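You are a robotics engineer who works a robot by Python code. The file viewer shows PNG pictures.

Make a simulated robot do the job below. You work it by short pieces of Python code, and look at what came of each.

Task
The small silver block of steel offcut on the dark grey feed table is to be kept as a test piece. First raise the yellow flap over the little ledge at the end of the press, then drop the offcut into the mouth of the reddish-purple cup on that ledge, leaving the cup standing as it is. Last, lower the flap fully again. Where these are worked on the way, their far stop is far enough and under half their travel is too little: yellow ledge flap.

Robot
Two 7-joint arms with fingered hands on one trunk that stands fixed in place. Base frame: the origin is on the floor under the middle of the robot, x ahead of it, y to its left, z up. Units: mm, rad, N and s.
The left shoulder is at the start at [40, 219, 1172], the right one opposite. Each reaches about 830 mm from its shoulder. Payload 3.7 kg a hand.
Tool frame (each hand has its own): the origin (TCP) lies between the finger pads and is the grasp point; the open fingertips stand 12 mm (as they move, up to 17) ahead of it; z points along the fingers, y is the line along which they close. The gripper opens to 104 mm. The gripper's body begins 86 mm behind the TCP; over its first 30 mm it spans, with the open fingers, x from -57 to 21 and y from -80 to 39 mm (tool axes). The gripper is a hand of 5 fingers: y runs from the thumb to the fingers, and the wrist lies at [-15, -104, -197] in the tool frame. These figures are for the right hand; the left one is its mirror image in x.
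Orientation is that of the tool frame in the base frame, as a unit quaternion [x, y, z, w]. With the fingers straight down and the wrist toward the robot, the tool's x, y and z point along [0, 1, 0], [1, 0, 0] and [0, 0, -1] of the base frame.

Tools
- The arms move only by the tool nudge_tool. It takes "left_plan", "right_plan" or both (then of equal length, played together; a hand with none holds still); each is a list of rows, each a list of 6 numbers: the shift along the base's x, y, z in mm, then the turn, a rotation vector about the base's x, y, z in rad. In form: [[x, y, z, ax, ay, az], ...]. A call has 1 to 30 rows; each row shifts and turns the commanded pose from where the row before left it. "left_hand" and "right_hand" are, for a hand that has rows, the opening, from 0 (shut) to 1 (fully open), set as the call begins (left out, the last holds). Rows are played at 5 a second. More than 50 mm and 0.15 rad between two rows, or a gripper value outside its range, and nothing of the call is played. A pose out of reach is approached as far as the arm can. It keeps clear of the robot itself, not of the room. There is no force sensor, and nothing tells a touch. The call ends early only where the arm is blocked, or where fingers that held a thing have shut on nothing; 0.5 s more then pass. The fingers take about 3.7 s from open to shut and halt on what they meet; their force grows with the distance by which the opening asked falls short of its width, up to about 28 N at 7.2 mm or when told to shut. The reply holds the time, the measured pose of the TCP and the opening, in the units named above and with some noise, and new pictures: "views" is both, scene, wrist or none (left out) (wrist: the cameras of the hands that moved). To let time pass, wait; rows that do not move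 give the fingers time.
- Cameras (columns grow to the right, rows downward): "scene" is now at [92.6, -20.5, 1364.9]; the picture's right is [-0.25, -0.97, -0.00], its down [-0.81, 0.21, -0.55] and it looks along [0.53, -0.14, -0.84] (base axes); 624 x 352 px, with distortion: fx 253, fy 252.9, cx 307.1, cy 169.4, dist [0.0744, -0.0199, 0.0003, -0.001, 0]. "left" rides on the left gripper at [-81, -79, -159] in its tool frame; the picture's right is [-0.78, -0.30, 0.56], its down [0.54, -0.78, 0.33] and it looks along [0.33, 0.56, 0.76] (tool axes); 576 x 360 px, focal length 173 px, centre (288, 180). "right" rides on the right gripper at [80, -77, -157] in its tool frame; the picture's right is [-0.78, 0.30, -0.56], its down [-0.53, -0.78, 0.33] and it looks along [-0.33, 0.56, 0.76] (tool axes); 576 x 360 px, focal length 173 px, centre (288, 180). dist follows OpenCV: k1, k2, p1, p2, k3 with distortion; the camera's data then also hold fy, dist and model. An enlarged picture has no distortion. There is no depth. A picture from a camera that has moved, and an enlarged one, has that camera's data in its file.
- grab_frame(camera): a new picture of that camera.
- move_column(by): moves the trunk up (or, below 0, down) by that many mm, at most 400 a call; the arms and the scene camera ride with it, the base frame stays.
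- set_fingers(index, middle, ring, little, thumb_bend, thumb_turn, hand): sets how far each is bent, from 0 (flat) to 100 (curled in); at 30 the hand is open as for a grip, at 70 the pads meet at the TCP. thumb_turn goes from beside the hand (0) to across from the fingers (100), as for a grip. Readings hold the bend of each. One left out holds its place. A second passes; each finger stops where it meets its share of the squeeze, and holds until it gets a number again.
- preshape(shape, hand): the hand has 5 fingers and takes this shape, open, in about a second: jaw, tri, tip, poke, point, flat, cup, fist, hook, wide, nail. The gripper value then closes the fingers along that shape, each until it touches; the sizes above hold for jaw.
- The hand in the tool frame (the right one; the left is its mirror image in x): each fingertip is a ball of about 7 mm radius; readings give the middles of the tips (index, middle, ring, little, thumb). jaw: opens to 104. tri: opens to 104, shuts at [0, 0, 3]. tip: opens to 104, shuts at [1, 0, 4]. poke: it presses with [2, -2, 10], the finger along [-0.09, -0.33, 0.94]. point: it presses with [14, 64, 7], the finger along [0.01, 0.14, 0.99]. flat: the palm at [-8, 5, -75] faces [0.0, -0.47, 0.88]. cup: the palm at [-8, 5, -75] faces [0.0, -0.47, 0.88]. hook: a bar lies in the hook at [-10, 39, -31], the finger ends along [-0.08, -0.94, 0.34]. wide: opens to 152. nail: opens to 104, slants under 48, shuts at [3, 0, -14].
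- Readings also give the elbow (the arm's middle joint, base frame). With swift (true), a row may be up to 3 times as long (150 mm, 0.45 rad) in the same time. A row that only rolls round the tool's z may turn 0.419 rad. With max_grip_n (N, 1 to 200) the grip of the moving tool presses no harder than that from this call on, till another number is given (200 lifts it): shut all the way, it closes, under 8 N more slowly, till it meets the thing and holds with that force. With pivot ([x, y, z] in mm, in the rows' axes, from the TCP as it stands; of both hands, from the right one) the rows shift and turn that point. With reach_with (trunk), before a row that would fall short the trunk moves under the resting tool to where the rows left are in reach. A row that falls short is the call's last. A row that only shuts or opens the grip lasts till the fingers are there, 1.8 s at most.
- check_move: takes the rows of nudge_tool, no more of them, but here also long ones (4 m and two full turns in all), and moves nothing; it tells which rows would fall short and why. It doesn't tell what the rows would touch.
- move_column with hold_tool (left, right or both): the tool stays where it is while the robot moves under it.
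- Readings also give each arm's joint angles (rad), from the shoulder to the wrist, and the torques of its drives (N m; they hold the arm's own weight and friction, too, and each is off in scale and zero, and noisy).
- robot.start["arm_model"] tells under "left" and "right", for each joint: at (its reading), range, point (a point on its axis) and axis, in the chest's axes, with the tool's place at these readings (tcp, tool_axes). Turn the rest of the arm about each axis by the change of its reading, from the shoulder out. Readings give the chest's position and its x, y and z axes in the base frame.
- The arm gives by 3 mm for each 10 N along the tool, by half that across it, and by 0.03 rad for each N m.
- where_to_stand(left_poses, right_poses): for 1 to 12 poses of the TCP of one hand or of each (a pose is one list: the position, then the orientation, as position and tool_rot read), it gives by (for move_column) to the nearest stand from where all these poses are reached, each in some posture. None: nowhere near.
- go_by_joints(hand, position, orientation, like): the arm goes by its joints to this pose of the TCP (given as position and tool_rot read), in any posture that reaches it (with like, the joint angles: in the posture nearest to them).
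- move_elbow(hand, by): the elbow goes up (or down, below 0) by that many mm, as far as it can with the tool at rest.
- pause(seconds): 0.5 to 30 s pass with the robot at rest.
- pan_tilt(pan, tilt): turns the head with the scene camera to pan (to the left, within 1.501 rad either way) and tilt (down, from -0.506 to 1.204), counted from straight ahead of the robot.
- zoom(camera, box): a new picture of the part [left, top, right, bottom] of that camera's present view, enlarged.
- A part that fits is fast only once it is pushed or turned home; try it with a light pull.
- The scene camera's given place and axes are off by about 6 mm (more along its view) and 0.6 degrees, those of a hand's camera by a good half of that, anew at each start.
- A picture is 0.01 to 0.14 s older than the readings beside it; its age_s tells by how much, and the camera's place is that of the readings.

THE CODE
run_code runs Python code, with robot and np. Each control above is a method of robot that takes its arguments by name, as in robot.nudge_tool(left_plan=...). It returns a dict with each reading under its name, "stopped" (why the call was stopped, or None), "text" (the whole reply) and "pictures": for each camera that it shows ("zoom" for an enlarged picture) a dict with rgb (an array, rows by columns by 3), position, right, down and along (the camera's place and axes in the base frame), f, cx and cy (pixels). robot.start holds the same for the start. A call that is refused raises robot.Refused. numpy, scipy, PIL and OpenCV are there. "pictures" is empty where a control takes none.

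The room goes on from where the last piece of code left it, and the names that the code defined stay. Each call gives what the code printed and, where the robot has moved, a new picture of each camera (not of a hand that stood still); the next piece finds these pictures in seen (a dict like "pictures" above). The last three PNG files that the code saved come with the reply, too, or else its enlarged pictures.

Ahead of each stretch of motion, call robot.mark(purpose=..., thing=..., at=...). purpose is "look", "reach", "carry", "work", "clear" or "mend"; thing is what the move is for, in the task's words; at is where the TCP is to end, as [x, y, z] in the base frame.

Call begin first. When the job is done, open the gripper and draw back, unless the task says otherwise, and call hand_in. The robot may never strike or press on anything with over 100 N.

Request:
begin()

```text
The code runs in /workdir/runs/start0.
t: 0.0
left_position: [423.8, 48.1, 1078.3]
left_tool_rot: [0.707, 0.708, -0.001, -0.001]
left_width: 103.3
left_shape: jaw
left_bend: [30.0, 30.0, 30.0, 30.0, 30.0, 97.0]
left_fingertips: [[-5.8, 57.8, 3.6], [11.3, 58.7, 4.0], [28.2, 60.0, -0.1], [42.5, 57.3, -19.0], [0.1, -59.1, 1.7]]
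left_joint angles: [2.037, 0.513, -1.679, 2.117, 1.333, -1.485, 1.625]
left_joint torques: [13.08, -1.71, 5.31, -1.44, -0.95, -0.08, -0.16]
left_elbow: [296.6, 355.9, 1298.2]
right_position: [341.9, -374.7, 1128.8]
right_tool_rot: [0.707, 0.707, -0.001, 0.0]
right_width: 103.5
right_shape: jaw
right_bend: [30.0, 30.0, 30.0, 30.0, 30.0, 97.0]
right_fingertips: [[6.3, 57.3, 2.6], [-10.2, 59.0, 4.8], [-28.2, 59.1, -0.1], [-42.3, 55.8, -19.2], [0.5, -58.7, 1.9]]
right_joint angles: [0.335, 1.388, 0.443, 2.239, 1.511, -1.778, 0.593]
right_joint torques: [4.72, 10.28, 3.28, -1.67, -0.48, 0.63, 0.12]
right_elbow: [72.7, -533.7, 1133.6]
trunk travel left (down, up): [-409.0, 62.0]
chest position: [2.3, -2.0, 1171.5]
chest axes: [[1.0, 0.0, -0.0013], [0.0, 1.0, 0.0014], [0.0013, -0.0014, 1.0]]
head pan, tilt: [-0.257, 0.993]
at 0 s; pictures: scene, right, left
```

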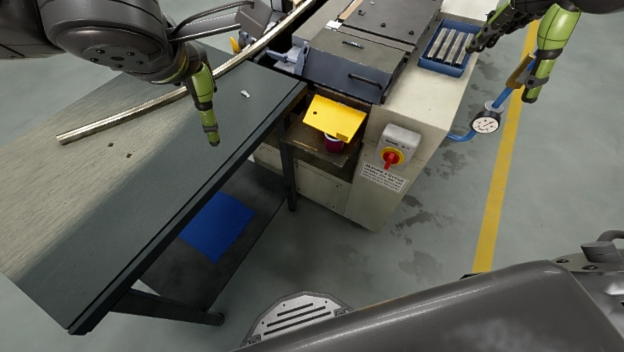

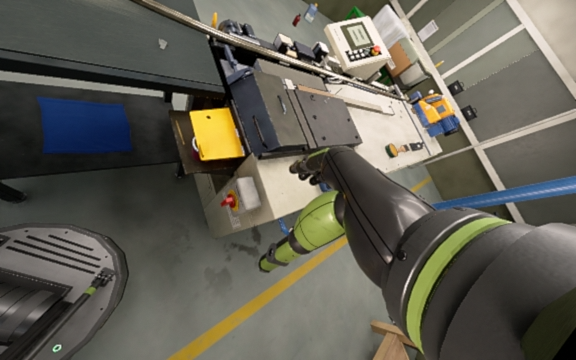

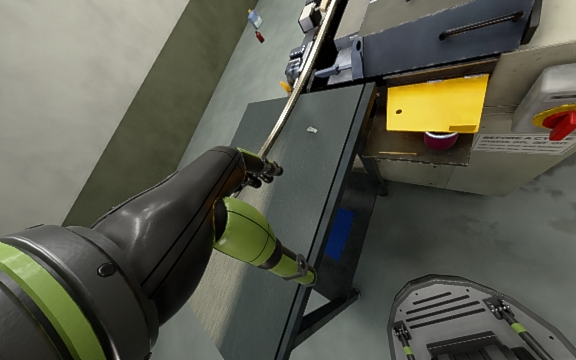

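```python
import numpy as np, cv2
from PIL import Image
S=robot.start
for k,v in S['pictures'].items():
    print(k,{a:b for a,b in v.items() if a!='rgb'})
print(S['arm_model'])
z1=robot.zoom(camera='scene',box=[280,75,390,185])
z2=robot.zoom(camera='left',box=[365,55,510,180])
z3=robot.zoom(camera='right',box=[160,85,270,185])
for z in (z1,z2,z3):
    v=z['pictures']['zoom'];print(v['rgb'].shape,{a:b for a,b in v.items() if a!='rgb'})
```

```text
scene {'position': array([  92.6,  -20.5, 1364.9]), 'right': array([-0.2538, -0.9673, -0.0011]), 'down': array([-0.8109,  0.2133, -0.545 ]), 'along': array([ 0.5274, -0.1374, -0.8385]), 'f': 253.0, 'cx': 307.1, 'cy': 169.4, 'fy': 252.9, 'dist': array([ 0.0744, -0.0199,  0.0003, -0.001 ,  0.    ]), 'model': 'radial', 'age_s': 0.083}
right {'position': array([ 265.8, -294.7, 1287.5]), 'right': array([ 0.2956, -0.776 ,  0.5572]), 'down': array([-0.7774, -0.5342, -0.3318]), 'along': array([ 0.5551, -0.3351, -0.7613]), 'f': 173.1, 'cx': 288.0, 'cy': 180.0, 'age_s': 0.09}
left {'position': array([ 345.3,  -32.9, 1239.4]), 'right': array([-0.2947, -0.776 , -0.5577]), 'down': array([-0.7785,  0.5334, -0.3308]), 'along': array([ 0.5541,  0.3367, -0.7612]), 'f': 173.1, 'cx': 288.0, 'cy': 180.0, 'age_s': 0.087}
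{'left': {'at': [2.0361, 0.51295, -1.67936, 2.11674, 1.33308, -1.48597, 1.62438], 'range': [[-1.15192, 2.96706], [-0.40143, 2.56563], [-2.56563, 2.56563], [0.03491, 2.51327], [-2.86234, 2.86234], [-2.00713, 2.00713], [-3.00197, 3.00197]], 'point': [[38.6, 152.3, 0.4], [38.6, 220.8, 0.3], [112.6, 267.6, 37.5], [295.1, 359.3, 126.9], [314.4, 265.5, 125.8], [316.3, 67.3, 106.4], [349.5, 67.3, 62.5]], 'axis': [[0.0, -1.0, 0.0014], [-0.4498, 0.0013, 0.8931], [-0.7782, -0.4912, -0.3912], [0.3997, 0.0931, -0.9119], [-0.0099, 0.9952, 0.0973], [-0.7967, 0.0509, -0.6023], [-0.603, 0.0011, 0.7977]], 'slides': [False, False, False, False, False, False, False], 'tcp': [421.1, 52.0, -90.7], 'tool_axes': [[-0.0014, 1.0, -0.0024], [1.0, 0.0014, 0.0015], [0.0015, -0.0024, -1.0]]}, 'right': {'at': [0.33528, 1.38719, 0.44419, 2.23961, 1.51111, -1.77901, 0.59394], 'range': [[-1.15192, 2.96706], [-0.40143, 2.56563], [-2.56563, 2.56563], [0.03491, 2.51327], [-2.86234, 2.86234], [-2.00713, 2.00713], [-3.00197, 3.00197]], 'point': [[38.6, -148.9, 0.8], [38.6, -217.5, 0.9], [44.3, -311.0, -15.3], [71.9, -531.0, -39.3], [130.6, -495.9, 27.8], [234.5, -386.6, 157.8], [267.7, -386.7, 113.9]], 'axis': [[0.0, -1.0, 0.0014], [-0.9439, -0.0005, -0.3302], [0.0603, -0.9834, -0.1709], [-0.6987, -0.1638, 0.6964], [0.5219, 0.5491, 0.6528], [0.4468, -0.8279, 0.3391], [0.6031, -0.0013, -0.7977]], 'slides': [False, False, False, False, False, False, False], 'tcp': [339.3, -371.9, -39.3], 'tool_axes': [[-0.0005, 1.0, -0.002], [1.0, 0.0005, 0.0016], [0.0016, -0.002, -1.0]]}}
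(350, 624, 3) {'position': array([  92.6,  -20.5, 1364.9]), 'right': array([-0.2538, -0.9673, -0.0011]), 'down': array([-0.8109,  0.2133, -0.545 ]), 'along': array([ 0.5274, -0.1374, -0.8385]), 'f': 811.8, 'cx': 223.3, 'cy': 300.0, 'age_s': 0.083}
(360, 576, 3) {'position': array([ 345.3,  -32.9, 1239.4]), 'right': array([-0.2947, -0.776 , -0.5577]), 'down': array([-0.7785,  0.5334, -0.3308]), 'along': array([ 0.5541,  0.3367, -0.7612]), 'f': 498.6, 'cx': -142.6, 'cy': 360.0, 'age_s': 0.087}
(360, 576, 3) {'position': array([ 265.8, -294.7, 1287.5]), 'right': array([ 0.2956, -0.776 ,  0.5572]), 'down': array([-0.7774, -0.5342, -0.3318]), 'along': array([ 0.5551, -0.3351, -0.7613]), 'f': 623.3, 'cx': 550.8, 'cy': 342.0, 'age_s': 0.09}
at 0 s; pictures: 002_zoom.png, 003_zoom.png, 004_zoom.png
```

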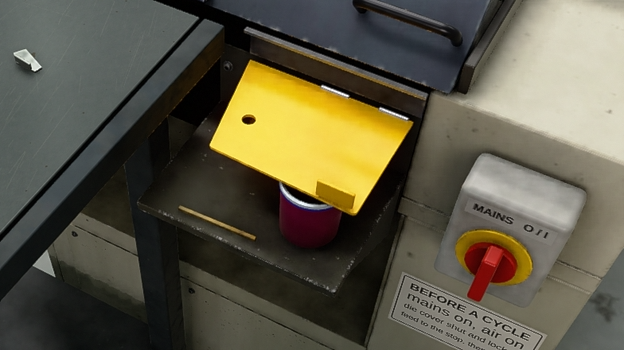

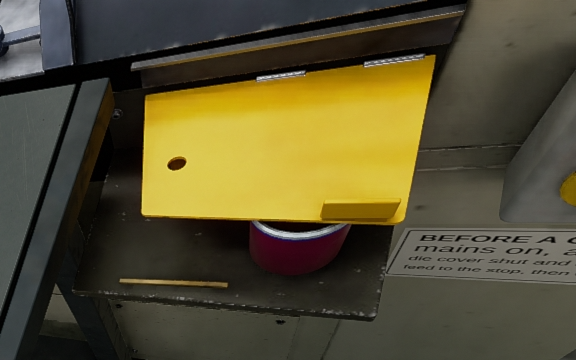

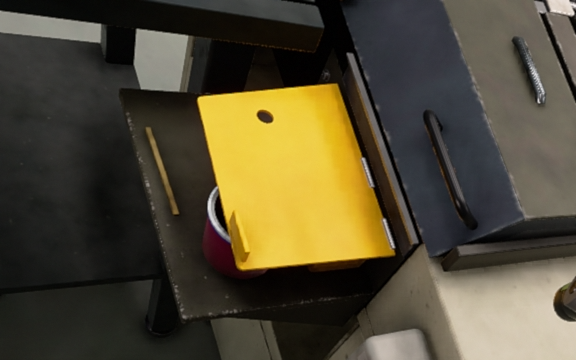

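```python
from scipy.spatial.transform import Rotation as R
np.set_printoptions(precision=1,suppress=True,linewidth=150)
def ray(p,uv):
    if 'dist' in p:
        K=np.array([[p['f'],0,p['cx']],[0,p['fy'],p['cy']],[0,0,1.]])
        x,y=cv2.undistortPoints(np.array([[uv]],float),K,np.array(p['dist']))[0,0]
    else:
        x=(uv[0]-p['cx'])/p['f'];y=(uv[1]-p['cy'])/p['f']
    d=np.array(p['along'])+x*np.array(p['right'])+y*np.array(p['down'])
    return np.array(p['position'],float),d/np.linalg.norm(d)
def tri(*obs):
    A=np.zeros((3,3));b=np.zeros(3);rs=[ray(p,uv) for p,uv in obs]
    for o,d in rs:
        M=np.eye(3)-np.outer(d,d);A+=M;b+=M@o
    X=np.linalg.solve(A,b)
    return X,np.array([np.linalg.norm(np.cross(X-o,d)) for o,d in rs])
def onz(p,uv,z):
    o,d=ray(p,uv);return o+d*(z-o[2])/d[2]
def proj(p,X):
    v=np.array(X,float)-p['position'];x=v@p['right']/(v@p['along']);y=v@p['down']/(v@p['along'])
    if 'dist' in p:
        k1,k2,p1,p2,k3=p['dist'];r2=x*x+y*y;s=1+k1*r2+k2*r2*r2+k3*r2**3
        x,y=x*s+2*p1*x*y+p2*(r2+2*x*x),y*s+p1*(r2+2*y*y)+2*p2*x*y
    return np.array([p['cx']+p['f']*x,p['cy']+p.get('fy',p['f'])*y])
A,B,C=[z['pictures']['zoom'] for z in (z1,z2,z3)]
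pts={'flap hinge L':[(250,61),(146,95),(337,84)],
'flap hinge R':[(413,122),(436,55),(395,256)],
'flap front L':[(209,147),(141,216),(197,97)],
'flap front R':[(355,215),(404,223),(239,270)],
'hole':[(248.5,119.5),(177,163),(265,116.5)],
'tab top L':[(317,181),(323,204),(233,210)],
'tab top R':[(354,196),(400,203),(246,252)],
'ledge L':[(137,205),(74,291),(120,90)],
'ledge R':[(334,291),(377,316),(182,319)],
'strip L':[(179,207),(120,281),(148,127)],
'strip R':[(255,238),(228,285),(176,214)],
'hinge1 L':[(322,87),(257,79),(363,157)],
'hinge2 R':[(408,118),(425,57),(394,248)],
'table corner':[(224,27),(110,78),(324,28)],
}
for k,v in pts.items():
    print(k,*tri((A,v[0]),(B,v[1]),(C,v[2])), tri((B,v[1]),(C,v[2]))[0])
P=S['pictures']
print(tri((P['scene'],(245,94)),(P['left'],(311.5,130)),(P['right'],(163,44))))
z4=robot.zoom(camera='scene',box=[220,75,270,110])
z5=robot.zoom(camera='left',box=[290,115,335,145])
z6=robot.zoom(camera='right',box=[140,28,186,60])
```

```text
flap hinge L [ 704.3 -209.2  824.6] [5.8 5.  1.5] [ 700.5 -209.7  832.6]
flap hinge R [ 577.7 -330.5  830.2] [5.  3.6 2.4] [ 575.5 -330.2  837. ]
flap front L [ 604.2 -140.8  820.8] [3.9 2.4 2.7] [ 602.  -141.5  827.3]
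flap front R [ 489.6 -242.1  827.3] [4.4 3.2 4.1] [ 488.1 -242.4  834.6]
hole [ 625.2 -185.3  824.7] [4.5 3.6 2. ] [ 622.3 -186.   831.9]
tab top L [ 521.  -216.3  843.6] [4.1 2.8 3.4] [ 519.3 -216.7  850.3]
tab top R [ 495.5 -240.5  845.7] [4.2 3.  4.1] [ 494.1 -240.8  852.4]
ledge L [624.3 -69.8 736.7] [4.  2.3 3.1] [621.3 -71.3 745.4]
ledge R [ 464.5 -223.3  752. ] [3.3 3.  4. ] [ 463.4 -223.7  759. ]
strip L [ 601.4 -108.2  747.4] [3.3 1.5 3.1] [ 599.3 -109.   754.2]
strip R [ 542.1 -169.8  751.3] [3.1 2.1 3.4] [ 540.3 -170.3  758.2]
hinge1 L [ 646.2 -263.9  829.4] [5.7 3.7 3. ] [ 643.4 -263.6  837.1]
hinge2 R [ 581.  -325.9  832.8] [4.5 2.9 3.4] [ 578.9 -325.7  838.9]
table corner [ 702.9 -182.4  871.3] [5.5 5.  1. ] [ 699.4 -183.3  878.1]
(array([711.9,   6. , 864.6]), array([5. , 4.9, 1.2]))
at 0 s; pictures: 005_zoom.png, 006_zoom.png, 007_zoom.png
```

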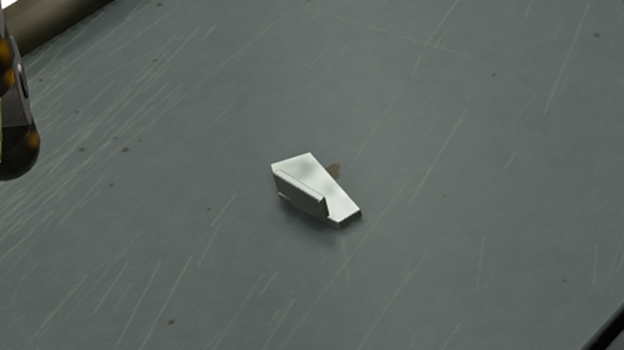

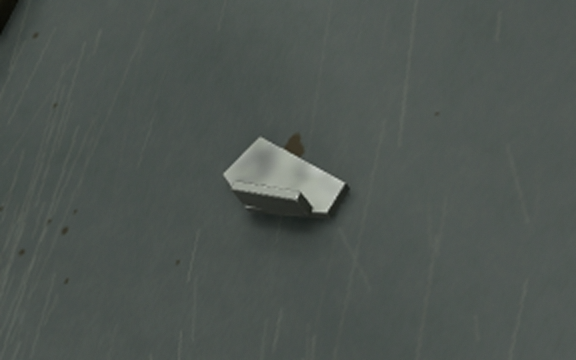

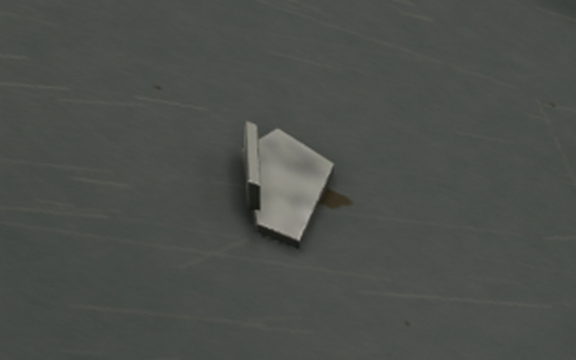

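```python
D,E,F=[z['pictures']['zoom'] for z in (z4,z5,z6)]
op={'far L':[(309,153),(261,138),(333,164)],
'far R':[(360,209),(346,183),(299,240)],
'near R':[(338,222),(328,211),(257,224)],
'lip top R':[(322,199),(299,196),(253,182)],
'lip top L':[(275,172),(234,186),(251,123)],
'stain':[(337,165),(297,136),(351,202)]}
for k,v in op.items():
    print(k,*tri((D,v[0]),(E,v[1]),(F,v[2])), tri((E,v[1]),(F,v[2])))
z7=robot.zoom(camera='scene',box=[295,90,375,160])
z8=robot.zoom(camera='left',box=[415,105,490,155])
z9=robot.zoom(camera='right',box=[180,125,260,175])
```

```text
far L [725.1   4.1 866.1] [4.3 4.8 1.2] (array([724.1,   3.5, 870. ]), array([2.7, 2.7]))
far R [696.6  -7.1 866.3] [4.1 4.2 1.2] (array([695.6,  -7.6, 870.1]), array([2.2, 2.2]))
near R [692.5  -0.2 866.3] [4.  4.4 1.2] (array([691.5,  -0.9, 870.2]), array([2.5, 2.5]))
lip top R [695.5   2.8 873.1] [4.2 4.4 1.2] (array([694.8,   2.3, 876.8]), array([2.4, 2.4]))
lip top L [711.8  14.5 872.2] [4.4 4.6 1.1] (array([711.2,  14.1, 875.7]), array([2.5, 2.5]))
stain [720.9  -3.1 863.6] [4.4 4.6 1.1] (array([719.9,  -3.6, 867.5]), array([2.5, 2.5]))
at 0 s; pictures: 008_zoom.png, 009_zoom.png, 010_zoom.png
```

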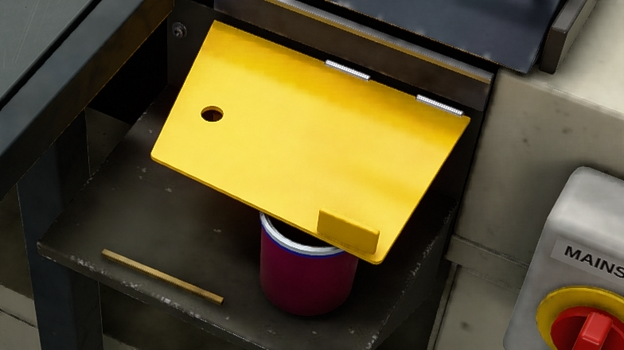

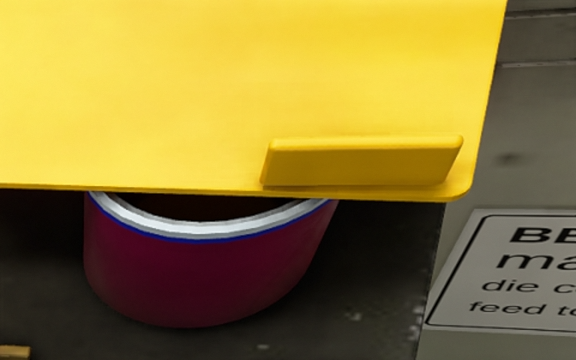

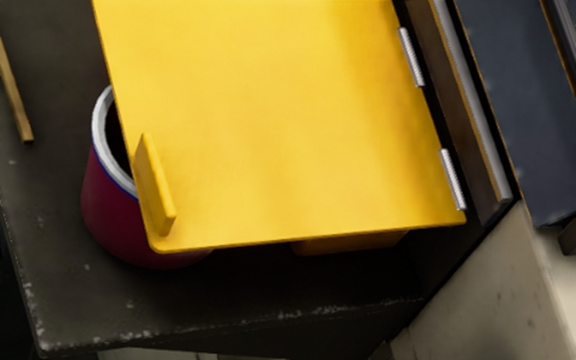

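```python
z10=robot.zoom(camera='scene',box=[270,30,480,200])
z11=robot.zoom(camera='left',box=[340,0,576,170])
z12=robot.zoom(camera='right',box=[140,70,340,240])
```

```text
at 0 s; pictures: 011_zoom.png, 012_zoom.png, 013_zoom.png
```

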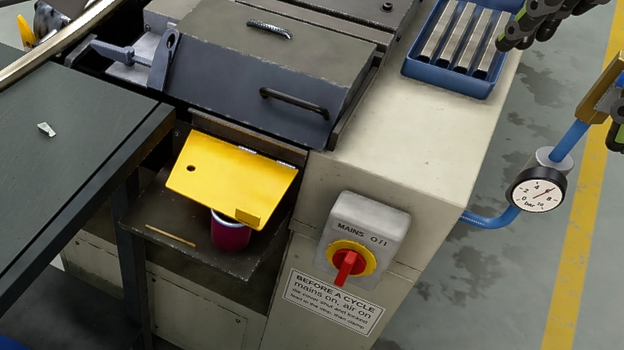

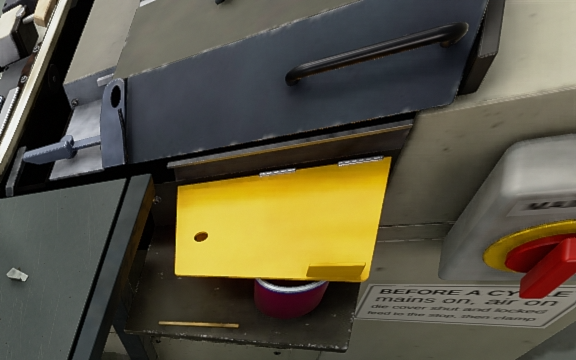

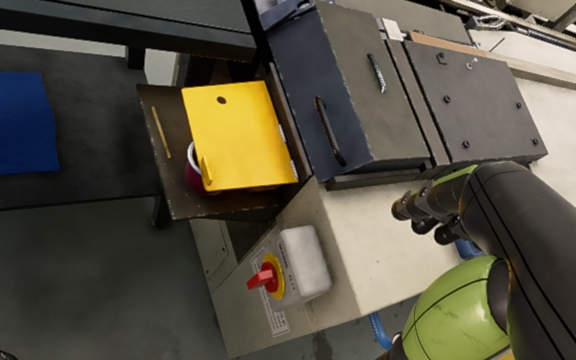

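```python
from scipy.optimize import least_squares
G,H,I=[z['pictures']['zoom'] for z in (z7,z8,z9)]
J,K_,L=[z['pictures']['zoom'] for z in (z10,z11,z12)]
obs={}
def add(name,cam,p,uv): obs.setdefault(name,[]).append((cam,{k:v for k,v in p.items() if k!='rgb'},np.array(uv,float)))
cams=['scene','left','right']
for k,v in pts.items():
    for c,p,uv in zip(cams,(A,B,C),v): add(k,c,p,uv)
for k,v in op.items():
    for c,p,uv in zip(cams,(D,E,F),v): add(k,c,p,uv)
more={'handle L':[(264,92),(291,78),(319,99)],'handle R':[(326,116),(461,33),(342,163)],
'cover low R':[(323,150),(452,104),(322,183)],'bar L':[(189,109),(169,163),(273,63)],'bar R':[(307,151),(413,120),(311,174)]}
for k,v in more.items():
    for c,p,uv in zip(cams,(J,K_,L),v): add(k,c,p,uv)
for k,v in {'cover top R':[(350,89),(373,158)],'press corner':[(466,205),(361,313)],'bolt':[(387,6),(465,144)],'box top back R':[(411,215),(332,287)],'box top back L':[(343,190),(314,226)],'red tip':[(338,286),(249,286)],'box top front L':[(332,210),(279,231)]}.items():
    add(k,'scene',J,v[0]);add(k,'right',L,v[1])
def corr(p,e):
    q=dict(p);M=np.array([p['right'],p['down'],p['along']]).T
    q['position']=p['position']+M@e[:3]
    M2=M@R.from_rotvec(e[3:]).as_matrix()
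    q['right'],q['down'],q['along']=M2.T
    return q
weak={'handle L','handle R','bar L','bar R','box top back R','box top back L','red tip','box top front L','ledge L','ledge R','cover low R','cover top R','press corner','bolt'}
levels=[['far L','far R','near R'],['strip L','strip R'],['flap hinge L','flap hinge R'],['flap front L','flap front R'],['hinge1 L','hinge2 R']]
def BA():
    names=[k for k in obs if len(obs[k])>1]
    X0=np.array([tri(*[(p,uv) for c,p,uv in obs[k]])[0] for k in names])
    def res(x):
        e=x[:18].reshape(3,6)*np.array([1,1,1,1e-3,1e-3,1e-3]);X=x[18:].reshape(-1,3);r=[]
        for i,c in enumerate(cams):
            s=1 if c=='scene' else .55
            r+=list(e[i]/(s*np.array([4,4,6,.007,.007,.007])))
        for k,Xk in zip(names,X):
            for c,p,uv in obs[k]:
                sg=max(1.0,p['f']*0.0008)*(3 if k in weak else 1)
                r+=list((proj(corr(p,e[cams.index(c)]),Xk)-uv)/sg)
        for lv in levels:
            zz=np.array([X[names.index(k)][2] for k in lv]);r+=list((zz-zz.mean())/0.5)
        return np.array(r)
    s=least_squares(res,np.r_[np.zeros(18),X0.ravel()],loss='soft_l1')
    cov=np.linalg.inv(s.jac.T@s.jac);sd=np.sqrt(np.diag(cov))[18:].reshape(-1,3)
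    e=s.x[:18].reshape(3,6)*np.array([1,1,1,1e-3,1e-3,1e-3])
    print('cost',s.cost,len(s.fun));print(s.x[:18].reshape(3,6))
    return dict(zip(cams,e)),dict(zip(names,s.x[18:].reshape(-1,3))),dict(zip(names,sd))
err,X,SD=BA()
u=X['flap hinge L']-X['flap hinge R'];u[2]=0;u/=np.linalg.norm(u);n=np.array([-u[1],u[0],0]);O=X['flap hinge R'].copy()
print(np.degrees(np.arctan2(u[1],u[0])))
def loc(p): d=np.array(p)-O;return np.array([d@u,d@n,d[2]])
for k in X: print(k,X[k],SD[k],loc(X[k]))
```

```text
cost 14.67362607921977 207
[[ -0.6  -2.1  -2.6   8.6  -1.    2.7]
 [  1.2  -0.4   5.8  -1.7   2.1  -5.4]
 [ -0.2   0.2 -11.1   0.9  -2.6   5. ]]
45.18447836204167
flap hinge L [ 695.4 -204.3  839.3] [11.1  2.5 12.5] [170.3  -0.    0. ]
flap hinge R [ 575.5 -325.1  839.3] [ 8.8  4.  12.5] [0. 0. 0.]
flap front L [ 594.6 -137.   839.4] [ 9.   2.4 12.2] [146.9 119.    0.1]
flap front R [ 486.5 -236.9  839.5] [ 7.   2.6 12.2] [ -0.2 125.3   0.2]
hole [ 616.9 -180.6  840.6] [ 9.5  2.3 12.4] [131.7  72.4   1.4]
tab top L [ 516.6 -211.   856.7] [ 7.5  2.4 11.9] [ 39.4 122.1  17.4]
tab top R [ 492.4 -235.1  857.3] [ 7.   2.6 11.8] [  5.3 122.3  18.1]
ledge L [611.5 -68.7 762.1] [10.4  3.5 15.3] [207.3 155.1 -77.2]
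ledge R [ 461.1 -218.   768. ] [ 6.8  3.  14.3] [ -4.6 156.6 -71.2]
strip L [ 590.7 -105.6  770.4] [ 9.1  2.7 13.8] [166.4 143.9 -68.9]
strip R [ 535.3 -165.4  770.4] [ 8.   2.4 13.8] [ 85.  141.  -68.9]
hinge1 L [ 641.  -258.4  841.1] [10.   3.  12.4] [93.4  0.5  1.9]
hinge2 R [ 578.9 -320.8  841.1] [ 8.8  3.9 12.4] [5.4 0.6 1.9]
table corner [ 693.7 -178.   885.1] [11.   2.4 11.6] [187.6  19.8  45.9]
far L [707.2   2.2 887.4] [11.5  4.1 11.7] [325.  137.2  48.1]
far R [679.9  -8.5 887.4] [10.9  3.9 11.6] [298.2 149.1  48.2]
near R [675.9  -2.  887.6] [10.8  4.  11.6] [300.  156.5  48.3]
lip top R [678.5   0.9 894.3] [10.8  4.1 11.5] [303.9 156.6  55.1]
lip top L [694.   12.  893.6] [11.2  4.3 11.6] [322.7 153.5  54.3]
stain [703.5  -4.6 884.6] [11.4  4.  11.8] [317.6 135.   45.4]
handle L [ 649.5 -285.9  921.4] [11.4  5.  12. ] [ 80.  -24.9  82.2]
handle R [ 586.2 -353.9  918.4] [ 9.7  6.1 11.8] [-12.9 -27.9  79.1]
cover low R [ 568.6 -350.   874.4] [ 9.6  6.5 13.1] [-22.5 -12.7  35.1]
bar L [ 706.  -203.1  869.8] [13.6  3.7 13.8] [178.5  -6.7  30.6]
bar R [ 576.3 -331.7  871.3] [ 9.6  5.7 13. ] [-4.1 -5.3 32. ]
cover top R [ 600.9 -383.6  943.4] [14.9  8.1 15. ] [-23.6 -59.3 104.2]
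press corner [ 428.  -473.3  883.7] [ 9.2 10.8 16.8] [-209.     0.1   44.5]
bolt [ 756.2 -515.2  947.1] [27.4 17.1 19.5] [  -7.5 -262.2  107.8]
box top back R [ 461.2 -437.7  837.4] [10.2  9.7 18.2] [-160.4    1.7   -1.9]
box top back L [ 535.2 -378.1  825.6] [12.5  7.9 18.6] [-66.   -8.9 -13.6]
red tip [ 440.1 -351.8  734. ] [ 9.1  6.9 20.3] [-114.4   77.2 -105.2]
box top front L [ 489.4 -336.4  845.2] [10.2  6.1 16.6] [-68.7  53.1   5.9]
at 0 s; pictures: none, as the robot has not moved
```

```python
Z=np.array([0,0,1.])
def W(a,b,c): return O+a*u+b*n+c*Z
def Dv(a,b,c): v=a*u+b*n+c*Z;return v/np.linalg.norm(v)
def rot_yz(y,z):
    z=np.array(z,float);z/=np.linalg.norm(z);y=np.array(y,float);y-=z*(y@z);y/=np.linalg.norm(y)
    return R.from_matrix(np.array([np.cross(y,z),y,z]).T)
cmd={h:(np.array(S[h+'_position'],float),R.from_quat(S[h+'_tool_rot'])) for h in ('left','right')}
def rows_from(start,poses):
    p,r=start;out=[]
    for q,s in poses:
        out.append([float(v) for v in np.r_[q-p,(s*r.inv()).as_rotvec()]]);p,r=q,s
    return out
# cup rim fit
rim=[('scene',G,[(261,217),(266,232),(280,244),(300,251),(320,253),(338,251)]),('left',H,[(89,196),(104,214),(140,230),(200,239),(260,231),(305,215),(328,200)]),('right',I,[(110,86),(97,100),(92,125),(97,155),(112,178),(134,194)])]
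def rr(x):
    return [np.linalg.norm((onz(corr(p,err[c]),uv,x[2])-x[:3])[:2])-x[3] for c,p,l in rim for uv in l]
s=least_squares(rr,[540,-220,825,27]);print('cup',s.x,loc(s.x[:3]),s.fun)
cup=s.x[:3]
for pitch in (0,15,25):
    r0=rot_yz(Z,Dv(.707,-.707,0));r0=r0*R.from_rotvec([np.radians(pitch),0,0])
    p0=W(9,105,-2)
    poses=[(p0-60*r0.apply([0,0,1]),r0),(p0,r0)]
    for th in range(15,106,15):
        Q=R.from_rotvec(u*np.radians(th));poses.append((O+Q.apply(p0-O),Q*r0))
    print(pitch,r0.apply([0,0,1])*10);print(robot.check_move(right_plan=rows_from(cmd['right'],poses))['text'])
rl=rot_yz(Dv(-.2,-1,0),-Z)
poses=[(W(313,147,110),rl),(W(313,147,50),rl),(W(313,147,110),rl),(W(49,103,110),rl),(W(49,103,5),rl)]
print(robot.check_move(left_plan=rows_from(cmd['left'],poses))['text'])
```

```text
cup [ 538.6 -218.3  830.3   31.3] [ 49.7 101.4  -9. ] [-0.8  0.5  0.3 -0.6 -0.7 -0.   0.2  0.7  0.   0.   0.1  0.4  0.2 -0.2  0.1 -0.6  0.1  0.4 -0.2]
0 [10.  0.  0.]
right hand would fall short: row 1, 2, 3, 4 (row 1: joint 4 at its end (1 is at the shoulder); short by 273.0 mm and 1.292 rad; another posture of the arm reaches the last pose; with reach_with the robot looks for a place from which the rows are in reach)
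right fingertips at the last pose, as now bent (base frame): [[643.0, -371.0, 931.0], [634.0, -378.0, 918.0], [621.0, -387.0, 909.0], [604.0, -403.0, 912.0], [559.0, -294.0, 957.0]]
15 [ 9.7  0.  -2.6]
right hand would fall short: row 1, 2, 3, 4 (row 1: joint 4 at its end (1 is at the shoulder); short by 252.0 mm and 1.012 rad; another posture of the arm reaches the last pose; with reach_with the robot looks for a place from which the rows are in reach)
right fingertips at the last pose, as now bent (base frame): [[647.0, -360.0, 921.0], [637.0, -366.0, 909.0], [626.0, -376.0, 899.0], [611.0, -395.0, 901.0], [554.0, -305.0, 967.0]]
25 [ 9.1  0.  -4.2]
right hand would fall short: row 1, 2, 3 (row 1: joint 4 at its end (1 is at the shoulder); short by 237.0 mm and 0.855 rad; another posture of the arm reaches the last pose; with reach_with the robot looks for a place from which the rows are in reach)
right fingertips at the last pose, as now bent (base frame): [[648.0, -351.0, 916.0], [638.0, -357.0, 903.0], [627.0, -367.0, 894.0], [615.0, -388.0, 894.0], [553.0, -313.0, 973.0]]
left hand would fall short: row 1, 2, 3 (row 1: the arm is stretched; short by 6.0 mm and 0.017 rad; another posture of the arm reaches the last pose; with reach_with the robot looks for a place from which the rows are in reach)
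left fingertips at the last pose, as now bent (base frame): [[563.0, -267.0, 844.0], [578.0, -259.0, 843.0], [592.0, -250.0, 847.0], [603.0, -239.0, 866.0], [503.0, -167.0, 844.0]]
at 0 s; pictures: scene
```

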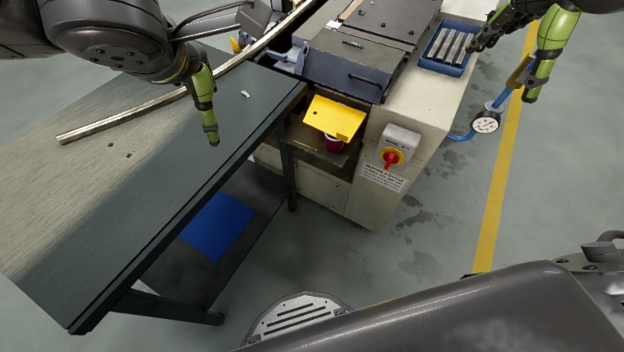

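```python
AM=S['arm_model']
chest0=np.array(S['chest position'],float);CA=np.array(S['chest axes']).T
def fk(h,q,dz=0,full=False):
    m=AM[h];Rm=np.eye(3);t=np.zeros(3);P=[]
    for i in range(7):
        a=np.array(m['axis'][i]);a=a/np.linalg.norm(a);p=np.array(m['point'][i]);P.append(Rm@p+t)
        th=q[i]-m['at'][i];Kx=np.array([[0,-a[2],a[1]],[a[2],0,-a[0]],[-a[1],a[0],0]])
        Q=np.eye(3)+np.sin(th)*Kx+(1-np.cos(th))*Kx@Kx
        t=Rm@(p-Q@p)+t;Rm=Rm@Q
    c=chest0+np.array([0,0,dz])
    pos=c+CA@(Rm@np.array(m['tcp'])+t);rot=CA@Rm@np.array(m['tool_axes']).T
    if full: return pos,rot,np.array([c+CA@p for p in P])
    return pos,rot
def ik(h,p,r,q0,dz=0,w=0.5):
    lo,hi=np.array(AM[h]['range']).T;Rt=r.as_matrix()
    def f(q):
        a,b=fk(h,q,dz)
        return np.r_[a-p,200*R.from_matrix(b@Rt.T).as_rotvec(),w*(q-q0)]
    s=least_squares(f,np.clip(q0,lo+.02,hi-.02),bounds=(lo+.01,hi-.01),max_nfev=60)
    return s.x,np.linalg.norm(s.fun[:6])
rng=np.random.default_rng(0)
np.set_printoptions(precision=2)
for pitch in (0,25):
    r0=rot_yz(Z,Dv(.707,-.707,0));r0=r0*R.from_rotvec([np.radians(pitch),0,0]);p0=W(9,105,-2)
    print('pitch',pitch)
    lo,hi=np.array(AM['right']['range']).T
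    for i in range(9):
        q0=np.array(AM['right']['at']) if i==0 else rng.uniform(lo,hi)
        q,e=ik('right',p0,r0,q0)
        if e<2 or i==0: print(q,round(e,1),fk('right',q,0,True)[2][[3,5,6]].round().tolist())
```

```text
pitch 0
[-0.03  0.28 -0.27  1.26  0.44  1.06 -0.18] 0.0 [[51.0, -301.0, 865.0], [310.0, -260.0, 733.0], [354.0, -260.0, 766.0]]
[ 0.93  0.57 -2.28  1.26  2.    2.   -0.51] 0.0 [[254.0, -377.0, 996.0], [310.0, -260.0, 733.0], [354.0, -260.0, 766.0]]
[ 0.11 -0.34  0.73  1.26 -0.85  1.21  0.56] 0.0 [[90.0, -126.0, 872.0], [310.0, -260.0, 733.0], [354.0, -260.0, 766.0]]
pitch 25
[-0.21  0.23 -0.08  1.74  0.58  0.3  -0.38] 0.0 [[-5.0, -289.0, 865.0], [284.0, -260.0, 826.0], [338.0, -260.0, 837.0]]
[-0.19 -0.09  0.22  1.74  2.35 -0.34 -2.38] 0.0 [[0.0, -194.0, 858.0], [284.0, -260.0, 826.0], [338.0, -260.0, 837.0]]
[ 0.36  0.89 -1.23  1.74 -1.39 -1.13  2.24] 0.0 [[123.0, -455.0, 975.0], [284.0, -260.0, 826.0], [338.0, -260.0, 837.0]]
[ 0.88  0.89 -1.94  1.74 -1.14 -1.46  2.35] 0.0 [[202.0, -454.0, 1030.0], [284.0, -260.0, 826.0], [338.0, -260.0, 837.0]]
[-0.21  0.29 -0.14  1.74 -2.36 -0.34  2.6 ] 0.0 [[-2.0, -307.0, 869.0], [284.0, -260.0, 826.0], [338.0, -260.0, 837.0]]
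at 0 s; pictures: none, as the robot has not moved
```

```python
def rgrip(yaw,pitch):
    a=np.radians(yaw)
    return rot_yz(Z,Dv(np.cos(a),-np.sin(a),0))*R.from_rotvec([np.radians(pitch),0,0])
for dz in (100,150,200):
  for yaw in (35,50):
    for pitch in (20,35):
        r0=rgrip(yaw,pitch);p0=W(7,112,-2)
        poses=[(p0-60*r0.apply([0,0,1]),r0),(p0,r0)]
        for th in (30,60,90,60,30,0):
            Q=R.from_rotvec(u*np.radians(th));Q2=R.from_rotvec(u*np.radians(th*.7));poses.append((O+Q.apply(p0-O),Q2*r0))
        poses=[(p+dz*Z,r) for p,r in poses]
        print(dz,yaw,pitch,robot.check_move(right_plan=rows_from(cmd['right'],poses))['text'].split('\n')[0][:150])
  poses=[(W(313,147,110),rl),(W(323,137,40),rl),(W(313,147,110),rl),(W(49,103,110),rl),(W(49,103,5),rl)]
  poses=[(p+dz*Z,r) for p,r in poses]
  print(dz,robot.check_move(left_plan=rows_from(cmd['left'],poses))['text'].split('\n')[0][:150])
```

```text
100 35 20 right hand would fall short: row 1, 2, 3 (row 1: joint 4 at its end (1 is at the shoulder); short by 166.0 mm and 0.873 rad; another posture of the ar
100 35 35 right hand would fall short: row 1, 2 (row 1: joint 4 at its end (1 is at the shoulder); short by 141.0 mm and 0.593 rad; another posture of the arm r
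100 50 20 right hand would fall short: row 1, 2, 3, 4 (row 1: joint 4 at its end (1 is at the shoulder); short by 184.0 mm and 0.942 rad; another posture of the
100 50 35 right hand would fall short: row 1, 2, 3 (row 1: joint 4 at its end (1 is at the shoulder); short by 164.0 mm and 0.681 rad; another posture of the ar
100 left hand would fall short: row 1, 2, 3 (row 1: the arm is stretched; short by 9.0 mm and 0.035 rad; another posture of the arm reaches the last pose;
150 35 20 right hand would fall short: row 1, 2, 3 (row 1: joint 4 at its end (1 is at the shoulder); short by 139.0 mm and 0.855 rad; another posture of the ar
150 35 35 right hand would fall short: row 1, 2 (row 1: joint 4 at its end (1 is at the shoulder); short by 114.0 mm and 0.559 rad; another posture of the arm r
150 50 20 right hand would fall short: row 1, 2, 3 (row 1: joint 4 at its end (1 is at the shoulder); short by 157.0 mm and 0.908 rad; another posture of the ar
150 50 35 right hand would fall short: row 1, 2, 3 (row 1: joint 4 at its end (1 is at the shoulder); short by 137.0 mm and 0.646 rad; another posture of the ar
150 left hand would fall short: row 1, 2, 3 (row 1: the arm is stretched; short by 15.0 mm and 0.052 rad; another posture of the arm reaches the last pose
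200 35 20 right hand would fall short: row 1, 2, 3 (row 1: joint 4 at its end (1 is at the shoulder); short by 117.0 mm and 0.803 rad; another posture of the ar
200 35 35 right hand would fall short: row 1, 2 (row 1: joint 4 at its end (1 is at the shoulder); short by 93.0 mm and 0.506 rad; another posture of the arm re
200 50 20 right hand would fall short: row 1, 2, 3 (row 1: joint 4 at its end (1 is at the shoulder); short by 135.0 mm and 0.89 rad; another posture of the arm
200 50 35 right hand would fall short: row 1, 2, 3 (row 1: joint 4 at its end (1 is at the shoulder); short by 119.0 mm and 0.628 rad; another posture of the ar
200 left hand would fall short: row 1, 2, 3, 4 (row 1: the arm is stretched; short by 24.0 mm and 0.087 rad; another posture of the arm reaches the last p
at 0 s; pictures: scene
```

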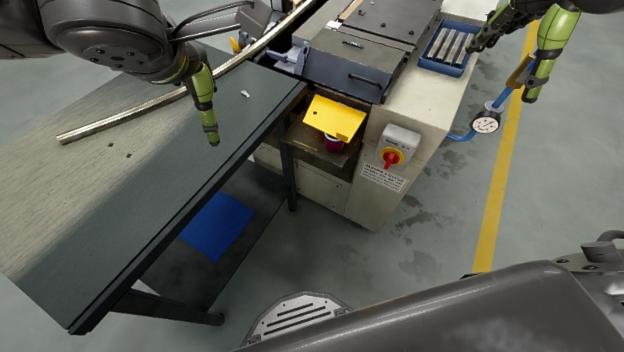

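```python
def slerp(r1,r2,t): return R.from_rotvec((r2*r1.inv()).as_rotvec()*t)*r1
for dz in (0,):
  for yaw in (35,50):
    for pitch in (20,35):
        r0=rgrip(yaw,pitch);p0=W(7,112,-2)
        poses=[(np.array([440,-320,960.]),slerp(cmd['right'][1],r0,.35)),(p0-50*r0.apply([0,0,1]),r0),(p0,r0)]
        for th in (30,60,90,60,30,0):
            Q=R.from_rotvec(u*np.radians(th));Q2=R.from_rotvec(u*np.radians(th*.7));poses.append((O+Q.apply(p0-O),Q2*r0))
        poses=[(p+dz*Z,r) for p,r in poses]
        print(dz,yaw,pitch,robot.check_move(right_plan=rows_from(cmd['right'],poses))['text'].split('\n')[0][:150])
for tilt in (0,5,10):
  for yy in (0,-.2):
    rl=rot_yz(Dv(yy,-1,0),-Z);rl=R.from_rotvec(np.radians(tilt)*np.array([-.3,-.95,0]))*rl
    poses=[(W(313,147,100),rl),(W(323,137,40),rl),(W(313,147,110),rl),(W(49,103,110),rl),(W(49,103,5),rl)]
    print(tilt,yy,robot.check_move(left_plan=rows_from(cmd['left'],poses))['text'].split('\n')[0][:150])
```

```text
0 35 20 every row is in reach
0 35 35 every row is in reach
0 50 20 every row is in reach
0 50 35 every row is in reach
0 0 left hand would fall short: row 2 (row 2: the arm is stretched; short by 28.0 mm and 0.0 rad; another posture of the arm reaches the last pose; with r
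0 -0.2 left hand would fall short: row 1, 2, 3 (row 1: the arm is stretched; short by 6.0 mm and 0.017 rad; another posture of the arm reaches the last pose;
5 0 every row is in reach
5 -0.2 left hand would fall short: row 2 (row 2: the arm is stretched; short by 27.0 mm and 0.0 rad; another posture of the arm reaches the last pose; with r
10 0 every row is in reach
10 -0.2 every row is in reach
at 0 s; pictures: scene
```

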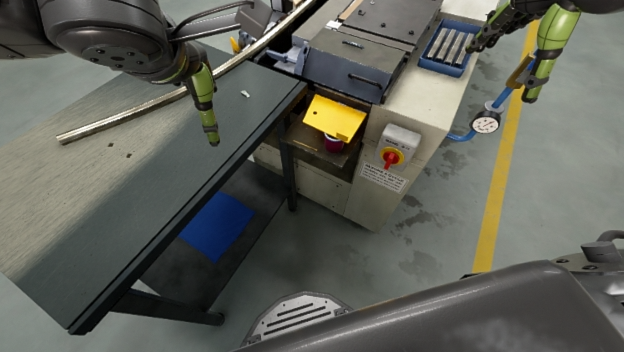

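```python
from scipy.interpolate import CubicSpline, PchipInterpolator
last={}
def state(r,h):
    last['r']=r
    p=np.array(r[h+'_position']);q=R.from_quat(r[h+'_tool_rot'])
    print(h,'t',r['t'],'pos',p,'loc',loc(p),'err',p-cmd[h][0],'rot err mrad',1000*(q*cmd[h][1].inv()).as_rotvec(),'w',r[h+'_width'],'stop',r['stopped'])
    print('  q',r[h+'_joint angles'],'tau',r[h+'_joint torques'],'elbow',r[h+'_elbow'],'chest',r['chest position'])
    print('  bend',r[h+'_bend'],'tips',r[h+'_fingertips'])
def play(h,poses,opening=None,check=True,quiet=False,**kw):
    rows=rows_from(cmd[h],poses)
    if check:
        t=robot.check_move(**{h+'_plan':rows})['text'].split('\n')[0]
        if 'every row' not in t: raise RuntimeError(t)
    a={h+'_plan':rows}
    if opening is not None: a[h+'_hand']=float(opening)
    r=robot.nudge_tool(**a,**kw);cmd[h]=poses[-1]
    last['r']=r
    if not quiet or r['stopped']: state(r,h)
    if r['stopped']: print(r['text'])
    return r
def path(keys,N,ease=True):
    Pp=np.array([k[0] for k in keys]);r0=keys[0][1];V=np.array([(k[1]*r0.inv()).as_rotvec() for k in keys])
    d=np.r_[0,np.cumsum(np.maximum(np.linalg.norm(np.diff(Pp,axis=0),axis=1),330*np.linalg.norm(np.diff(V,axis=0),axis=1)))];d/=d[-1]
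    f=PchipInterpolator(d,np.c_[Pp,V]);t=np.arange(1,N+1)/N
    if ease: t=.45*t+.55*(3*t*t-2*t**3)
    return [(f(x)[:3],R.from_rotvec(f(x)[3:])*r0) for x in t]
r0=rgrip(32,18);p0=W(7,105,-2);pre=p0-55*r0.apply([0,0,1])
via=(np.array([435,-310,965.]),slerp(cmd['right'][1],r0,.35))
way=path([cmd['right'],via,(pre,r0)],16)
print(np.abs(np.array(rows_from(cmd['right'],way))).max(0))
print(robot.check_move(right_plan=rows_from(cmd['right'],way))['text'].split('\n')[0])
robot.mark(purpose='reach',thing='yellow ledge flap',at=[float(v) for v in p0])
r=robot.preshape(shape='tip',hand='right');state(r,'right')
r=play('right',way[:8],opening=.36)
```

```text
[16.64 10.66 27.06  0.01  0.1   0.02]
every row is in reach
right t 0.9 pos [ 342.3 -374.6 1128.5] loc [-199.46  130.48  289.24] err [ 0.4  0.1 -0.3] rot err mrad [ 2.83  0.   -0.  ] w 103.0 stop None
  q [0.335, 1.388, 0.442, 2.239, 1.511, -1.777, 0.595] tau [4.86, 10.49, 3.05, -1.69, -0.46, 0.66, 0.09] elbow [72.2, -530.3, 1132.8] chest [2.3, -2.0, 1171.5]
  bend [31.0, 90.0, 92.0, 92.0, 30.0, 97.0] tips [[0.9, 57.9, 3.3], [-9.3, -2.6, -42.3], [-25.1, -7.8, -49.7], [-37.2, -9.1, -56.3], [0.5, -58.7, 1.9]]
right t 3.8 pos [ 439.6 -299.4  948.4] loc [-77.54 114.46 109.14] err [-0.06  1.7   3.65] rot err mrad [1.29 3.16 2.95] w 37.4 stop None
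  q [-0.23, 0.693, 0.237, 2.384, 0.532, -0.948, 0.346] tau [3.11, 6.54, 2.72, 4.06, -0.42, 0.95, 0.17] elbow [3.8, -425.4, 934.3] chest [1.4, -0.9, 1171.6]
  bend [55.0, 93.0, 95.0, 96.0, 55.0, 100.0] tips [[0.9, 25.5, 4.8], [-8.5, -3.0, -47.5], [-25.8, -6.1, -55.2], [-37.0, -9.5, -61.2], [-0.6, -27.4, 2.2]]
at 4 s; pictures: scene, right
```

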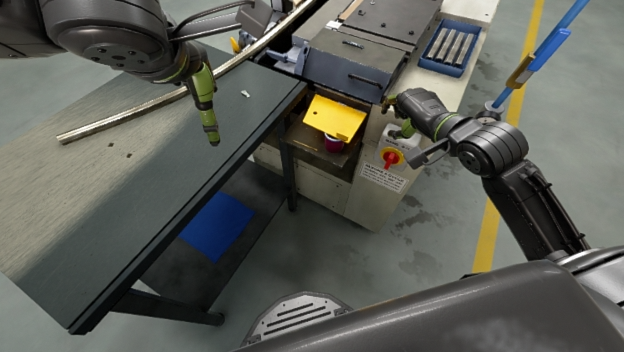

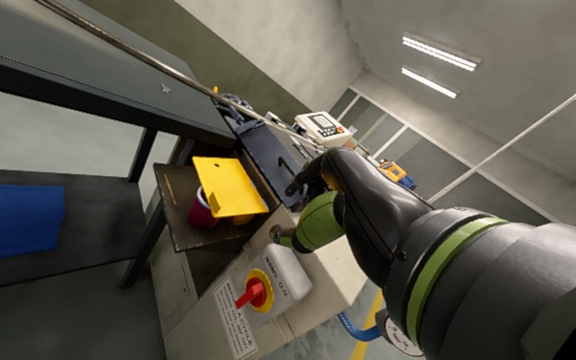

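```python
M1=robot.zoom(camera='right',box=[140,145,300,255])['pictures']['zoom']
M2=robot.zoom(camera='right',box=[142,73,190,103])['pictures']['zoom']
M3=robot.zoom(camera='scene',box=[360,75,460,175])['pictures']['zoom']
for k in pts: print(k,proj(corr(M1,err['right']),X[k]))
for k in op: print(k,proj(corr(M2,err['right']),X[k]))
```

```text
flap hinge L [346.59  44.1 ]
flap hinge R [449.82 213.52]
flap front L [198.7   35.49]
flap front R [269.57 231.05]
hole [279.22  61.78]
tab top L [264.08 145.74]
tab top R [287.94 197.78]
ledge L [71.56 55.41]
ledge R [146.7  337.75]
strip L [107.91  90.82]
strip R [142.12 189.23]
hinge1 L [389.02 110.63]
hinge2 R [446.82 205.25]
table corner [345.03 -21.53]
far L [348.01 181.39]
far R [304.81 217.15]
near R [254.31 191.5 ]
lip top R [261.2  146.04]
lip top L [259.72 111.62]
stain [364.64 218.08]
at 4 s; pictures: 051_zoom.png, 052_zoom.png, 053_zoom.png
```

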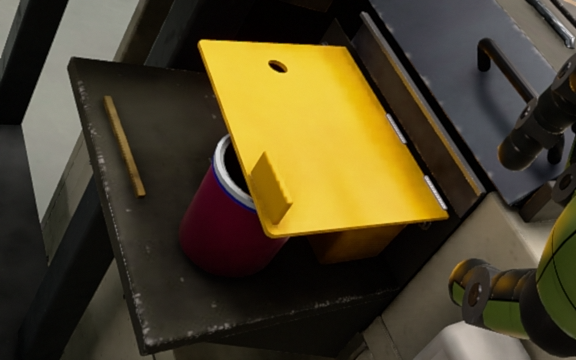

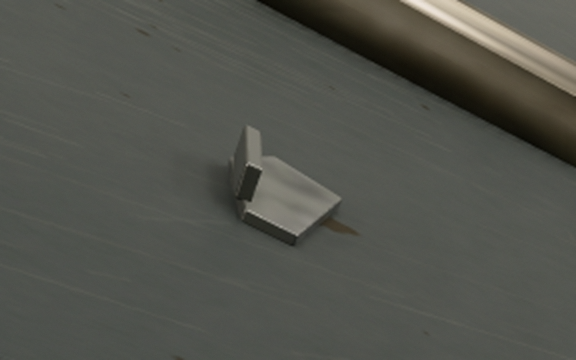

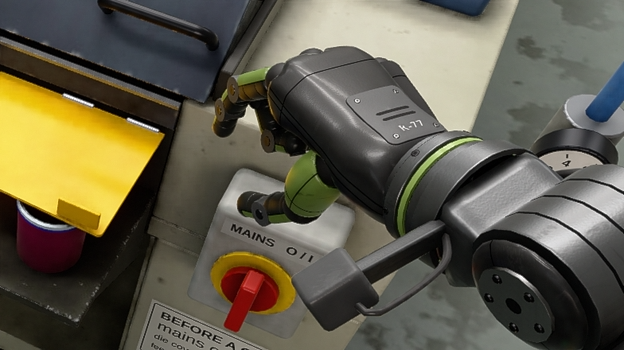

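```python
for k,uv in {'flap hinge L':(346,46.5),'flap hinge R':(448.5,217),'flap front L':(197,39.5),'flap front R':(267,235),'hole':(278,66.5),'tab top L':(264.5,151),'tab top R':(291,204),'ledge L':(70,57),'ledge R':(143,344),'strip L':(107.5,96),'strip R':(141.5,194),'hinge1 L':(389,113),'hinge2 R':(445,208)}.items(): add(k,'right',M1,uv)
for k,uv in {'far L':(341,199),'far R':(296,235),'near R':(245,209),'lip top R':(254,166),'lip top L':(251,127),'stain':(359,234)}.items(): add(k,'right',M2,uv)
def BA(show=True):
    names=[k for k in obs if len(obs[k])>1]
    X0=np.array([tri(*[(p,uv) for c,p,uv in obs[k]])[0] for k in names])
    def res(x):
        e=x[:18].reshape(3,6)*np.array([1,1,1,1e-3,1e-3,1e-3]);X=x[18:].reshape(-1,3);r=[]
        for i,c in enumerate(cams):
            s=1 if c=='scene' else .55
            r+=list(e[i]/(s*np.array([4,4,6,.007,.007,.007])))
        for k,Xk in zip(names,X):
            for c,p,uv in obs[k]:
                sg=max(1.0,p['f']*0.0012)*(3 if k in weak else 1)
                d=(proj(corr(p,e[cams.index(c)]),Xk)-uv)/sg
                r+=list(d/(1+(d/2)**2)**.25)
        for lv in levels:
            zz=np.array([X[names.index(k)][2] for k in lv]);r+=list((zz-zz.mean())/0.5)
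        return np.array(r)
    s=least_squares(res,np.r_[np.zeros(18),X0.ravel()],max_nfev=25)
    cov=np.linalg.inv(s.jac.T@s.jac);sd=np.sqrt(np.diag(cov))[18:].reshape(-1,3)
    e=s.x[:18].reshape(3,6)*np.array([1,1,1,1e-3,1e-3,1e-3])
    print('cost',s.cost,len(s.fun));print(s.x[:18].reshape(3,6))
    return dict(zip(cams,e)),dict(zip(names,s.x[18:].reshape(-1,3))),dict(zip(names,sd))
def refit():
    global err,X,SD,u,n,O
    err,X,SD=BA()
    u=X['flap hinge L']-X['flap hinge R'];u[2]=0;u/=np.linalg.norm(u);n=np.array([-u[1],u[0],0]);O=X['flap hinge R'].copy()
    print(np.degrees(np.arctan2(u[1],u[0])))
    for k in X: print(k,X[k],SD[k],loc(X[k]))
refit()
rim.append(('right',M1,[(228,134),(218,144),(213,160),(218,180),(234,197),(254,209)]))
s=least_squares(rr,[540,-220,825,27]);print('cup',s.x,loc(s.x[:3]),s.fun);cup=s.x[:3]
def tips(r,h): return np.array(r[h+'_position'])+R.from_quat(r[h+'_tool_rot']).apply(r[h+'_fingertips'])
T=tips(r,'right')
for t in T[[0,4]]: print(proj(corr(M1,err['right']),t),proj(corr(M3,err['scene']),t))
```

```text
cost 27.13941200363224 245
[[-0.16 -2.34 -1.48  8.1  -0.14  1.44]
 [ 2.28 -1.62  7.81 -1.78  2.56 -5.83]
 [-0.6   0.19 -7.83 -0.26  0.01  5.54]]
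45.060630919199056
flap hinge L [ 699.4  -206.45  835.25] [1.86 1.93 1.81] [171.21   0.    -0.01]
flap hinge R [ 578.47 -327.64  835.26] [1.56 2.11 1.82] [0. 0. 0.]
flap front L [ 597.67 -138.77  835.39] [1.64 1.79 1.64] [147.26 119.82   0.13]
flap front R [ 488.95 -238.65  835.79] [1.49 1.84 1.66] [ -0.24 126.22   0.53]
hole [ 621.04 -182.72  835.45] [1.68 1.84 1.78] [132.66  72.23   0.19]
tab top L [ 519.77 -213.38  852.49] [1.53 1.8  1.67] [ 39.42 122.26  17.23]
tab top R [ 495.46 -237.83  852.96] [1.53 1.84 1.69] [  4.94 122.2   17.7 ]
ledge L [614.61 -70.2  758.54] [3.57 2.38 4.23] [207.76 156.26 -76.72]
ledge R [ 463.24 -219.79  763.48] [2.25 2.07 3.61] [ -5.05 157.75 -71.78]
strip L [ 594.74 -107.5   764.8 ] [1.68 1.84 1.9 ] [167.33 143.98 -70.46]
strip R [ 538.95 -167.45  764.98] [1.58 1.83 1.9 ] [ 85.48 141.13 -70.28]
hinge1 L [ 644.33 -260.73  837.57] [1.71 1.99 1.81] [93.89  0.65  2.31]
hinge2 R [ 581.52 -322.92  837.58] [1.6  2.1  1.82] [5.5  1.17 2.32]
table corner [ 698.04 -180.01  880.66] [2.01 1.89 1.99] [188.97  19.64  45.4 ]
far L [712.95   1.63 881.57] [1.44 1.84 1.34] [328.07 137.39  46.31]
far R [685.22  -9.03 881.68] [1.36 1.81 1.33] [300.94 149.49  46.42]
near R [681.18  -2.42 881.81] [1.35 1.81 1.32] [302.76 157.02  46.55]
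lip top R [684.22   0.45 888.36] [1.41 1.82 1.35] [306.94 156.89  53.1 ]
lip top L [699.21  11.56 888.19] [1.44 1.85 1.37] [325.39 154.13  52.93]
stain [709.08  -5.3  879.09] [1.48 1.84 1.41] [320.43 135.24  43.83]
handle L [ 652.96 -288.23  917.99] [5.66 4.13 5.33] [ 80.52 -24.89  82.73]
handle R [ 588.99 -356.25  915.34] [4.19 4.77 4.82] [-12.81 -27.66  80.08]
cover low R [ 571.43 -352.5   870.97] [4.27 4.94 5.74] [-22.56 -12.57  35.71]
bar L [ 710.43 -205.28  865.37] [7.82 3.36 7.19] [179.83  -6.98  30.11]
bar R [ 579.23 -334.1   867.85] [4.39 4.63 5.77] [-4.03 -5.11 32.59]
cover top R [ 603.21 -385.85  940.88] [11.58  6.7  10.66] [-23.72 -58.63 105.62]
press corner [ 429.23 -474.92  882.43] [ 7.02  8.9  12.29] [-209.66    1.6    47.17]
bolt [ 760.38 -518.76  943.73] [23.35 15.02 15.56] [  -6.79 -263.76  108.47]
box top back R [ 462.76 -439.81  835.29] [ 7.88  8.06 13.41] [-161.13    2.67    0.03]
box top back L [ 537.51 -380.58  822.61] [ 9.76  6.66 13.63] [-66.4   -8.4  -12.65]
red tip [ 442.24 -354.37  730.44] [ 6.83  5.68 14.64] [-115.14   77.55 -104.82]
box top front L [ 491.52 -338.63  842.27] [ 7.49  4.99 11.48] [-69.2   53.78   7.01]
cup [ 542.22 -221.01  825.3    31.86] [ 49.87 100.98  -9.96] [-0.93  0.41  0.19 -0.78 -0.98 -0.44 -0.04  0.55  0.01  0.04  0.09  0.4   0.12  0.05  0.38 -0.34  0.1   0.27 -0.55  0.35 -0.42 -0.25  0.71  0.54
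  0.52]
[514.72 155.7 ] [223.2  127.57]
[475.78 289.42] [251.35 204.24]
at 4 s; pictures: none, as the robot has not moved
```

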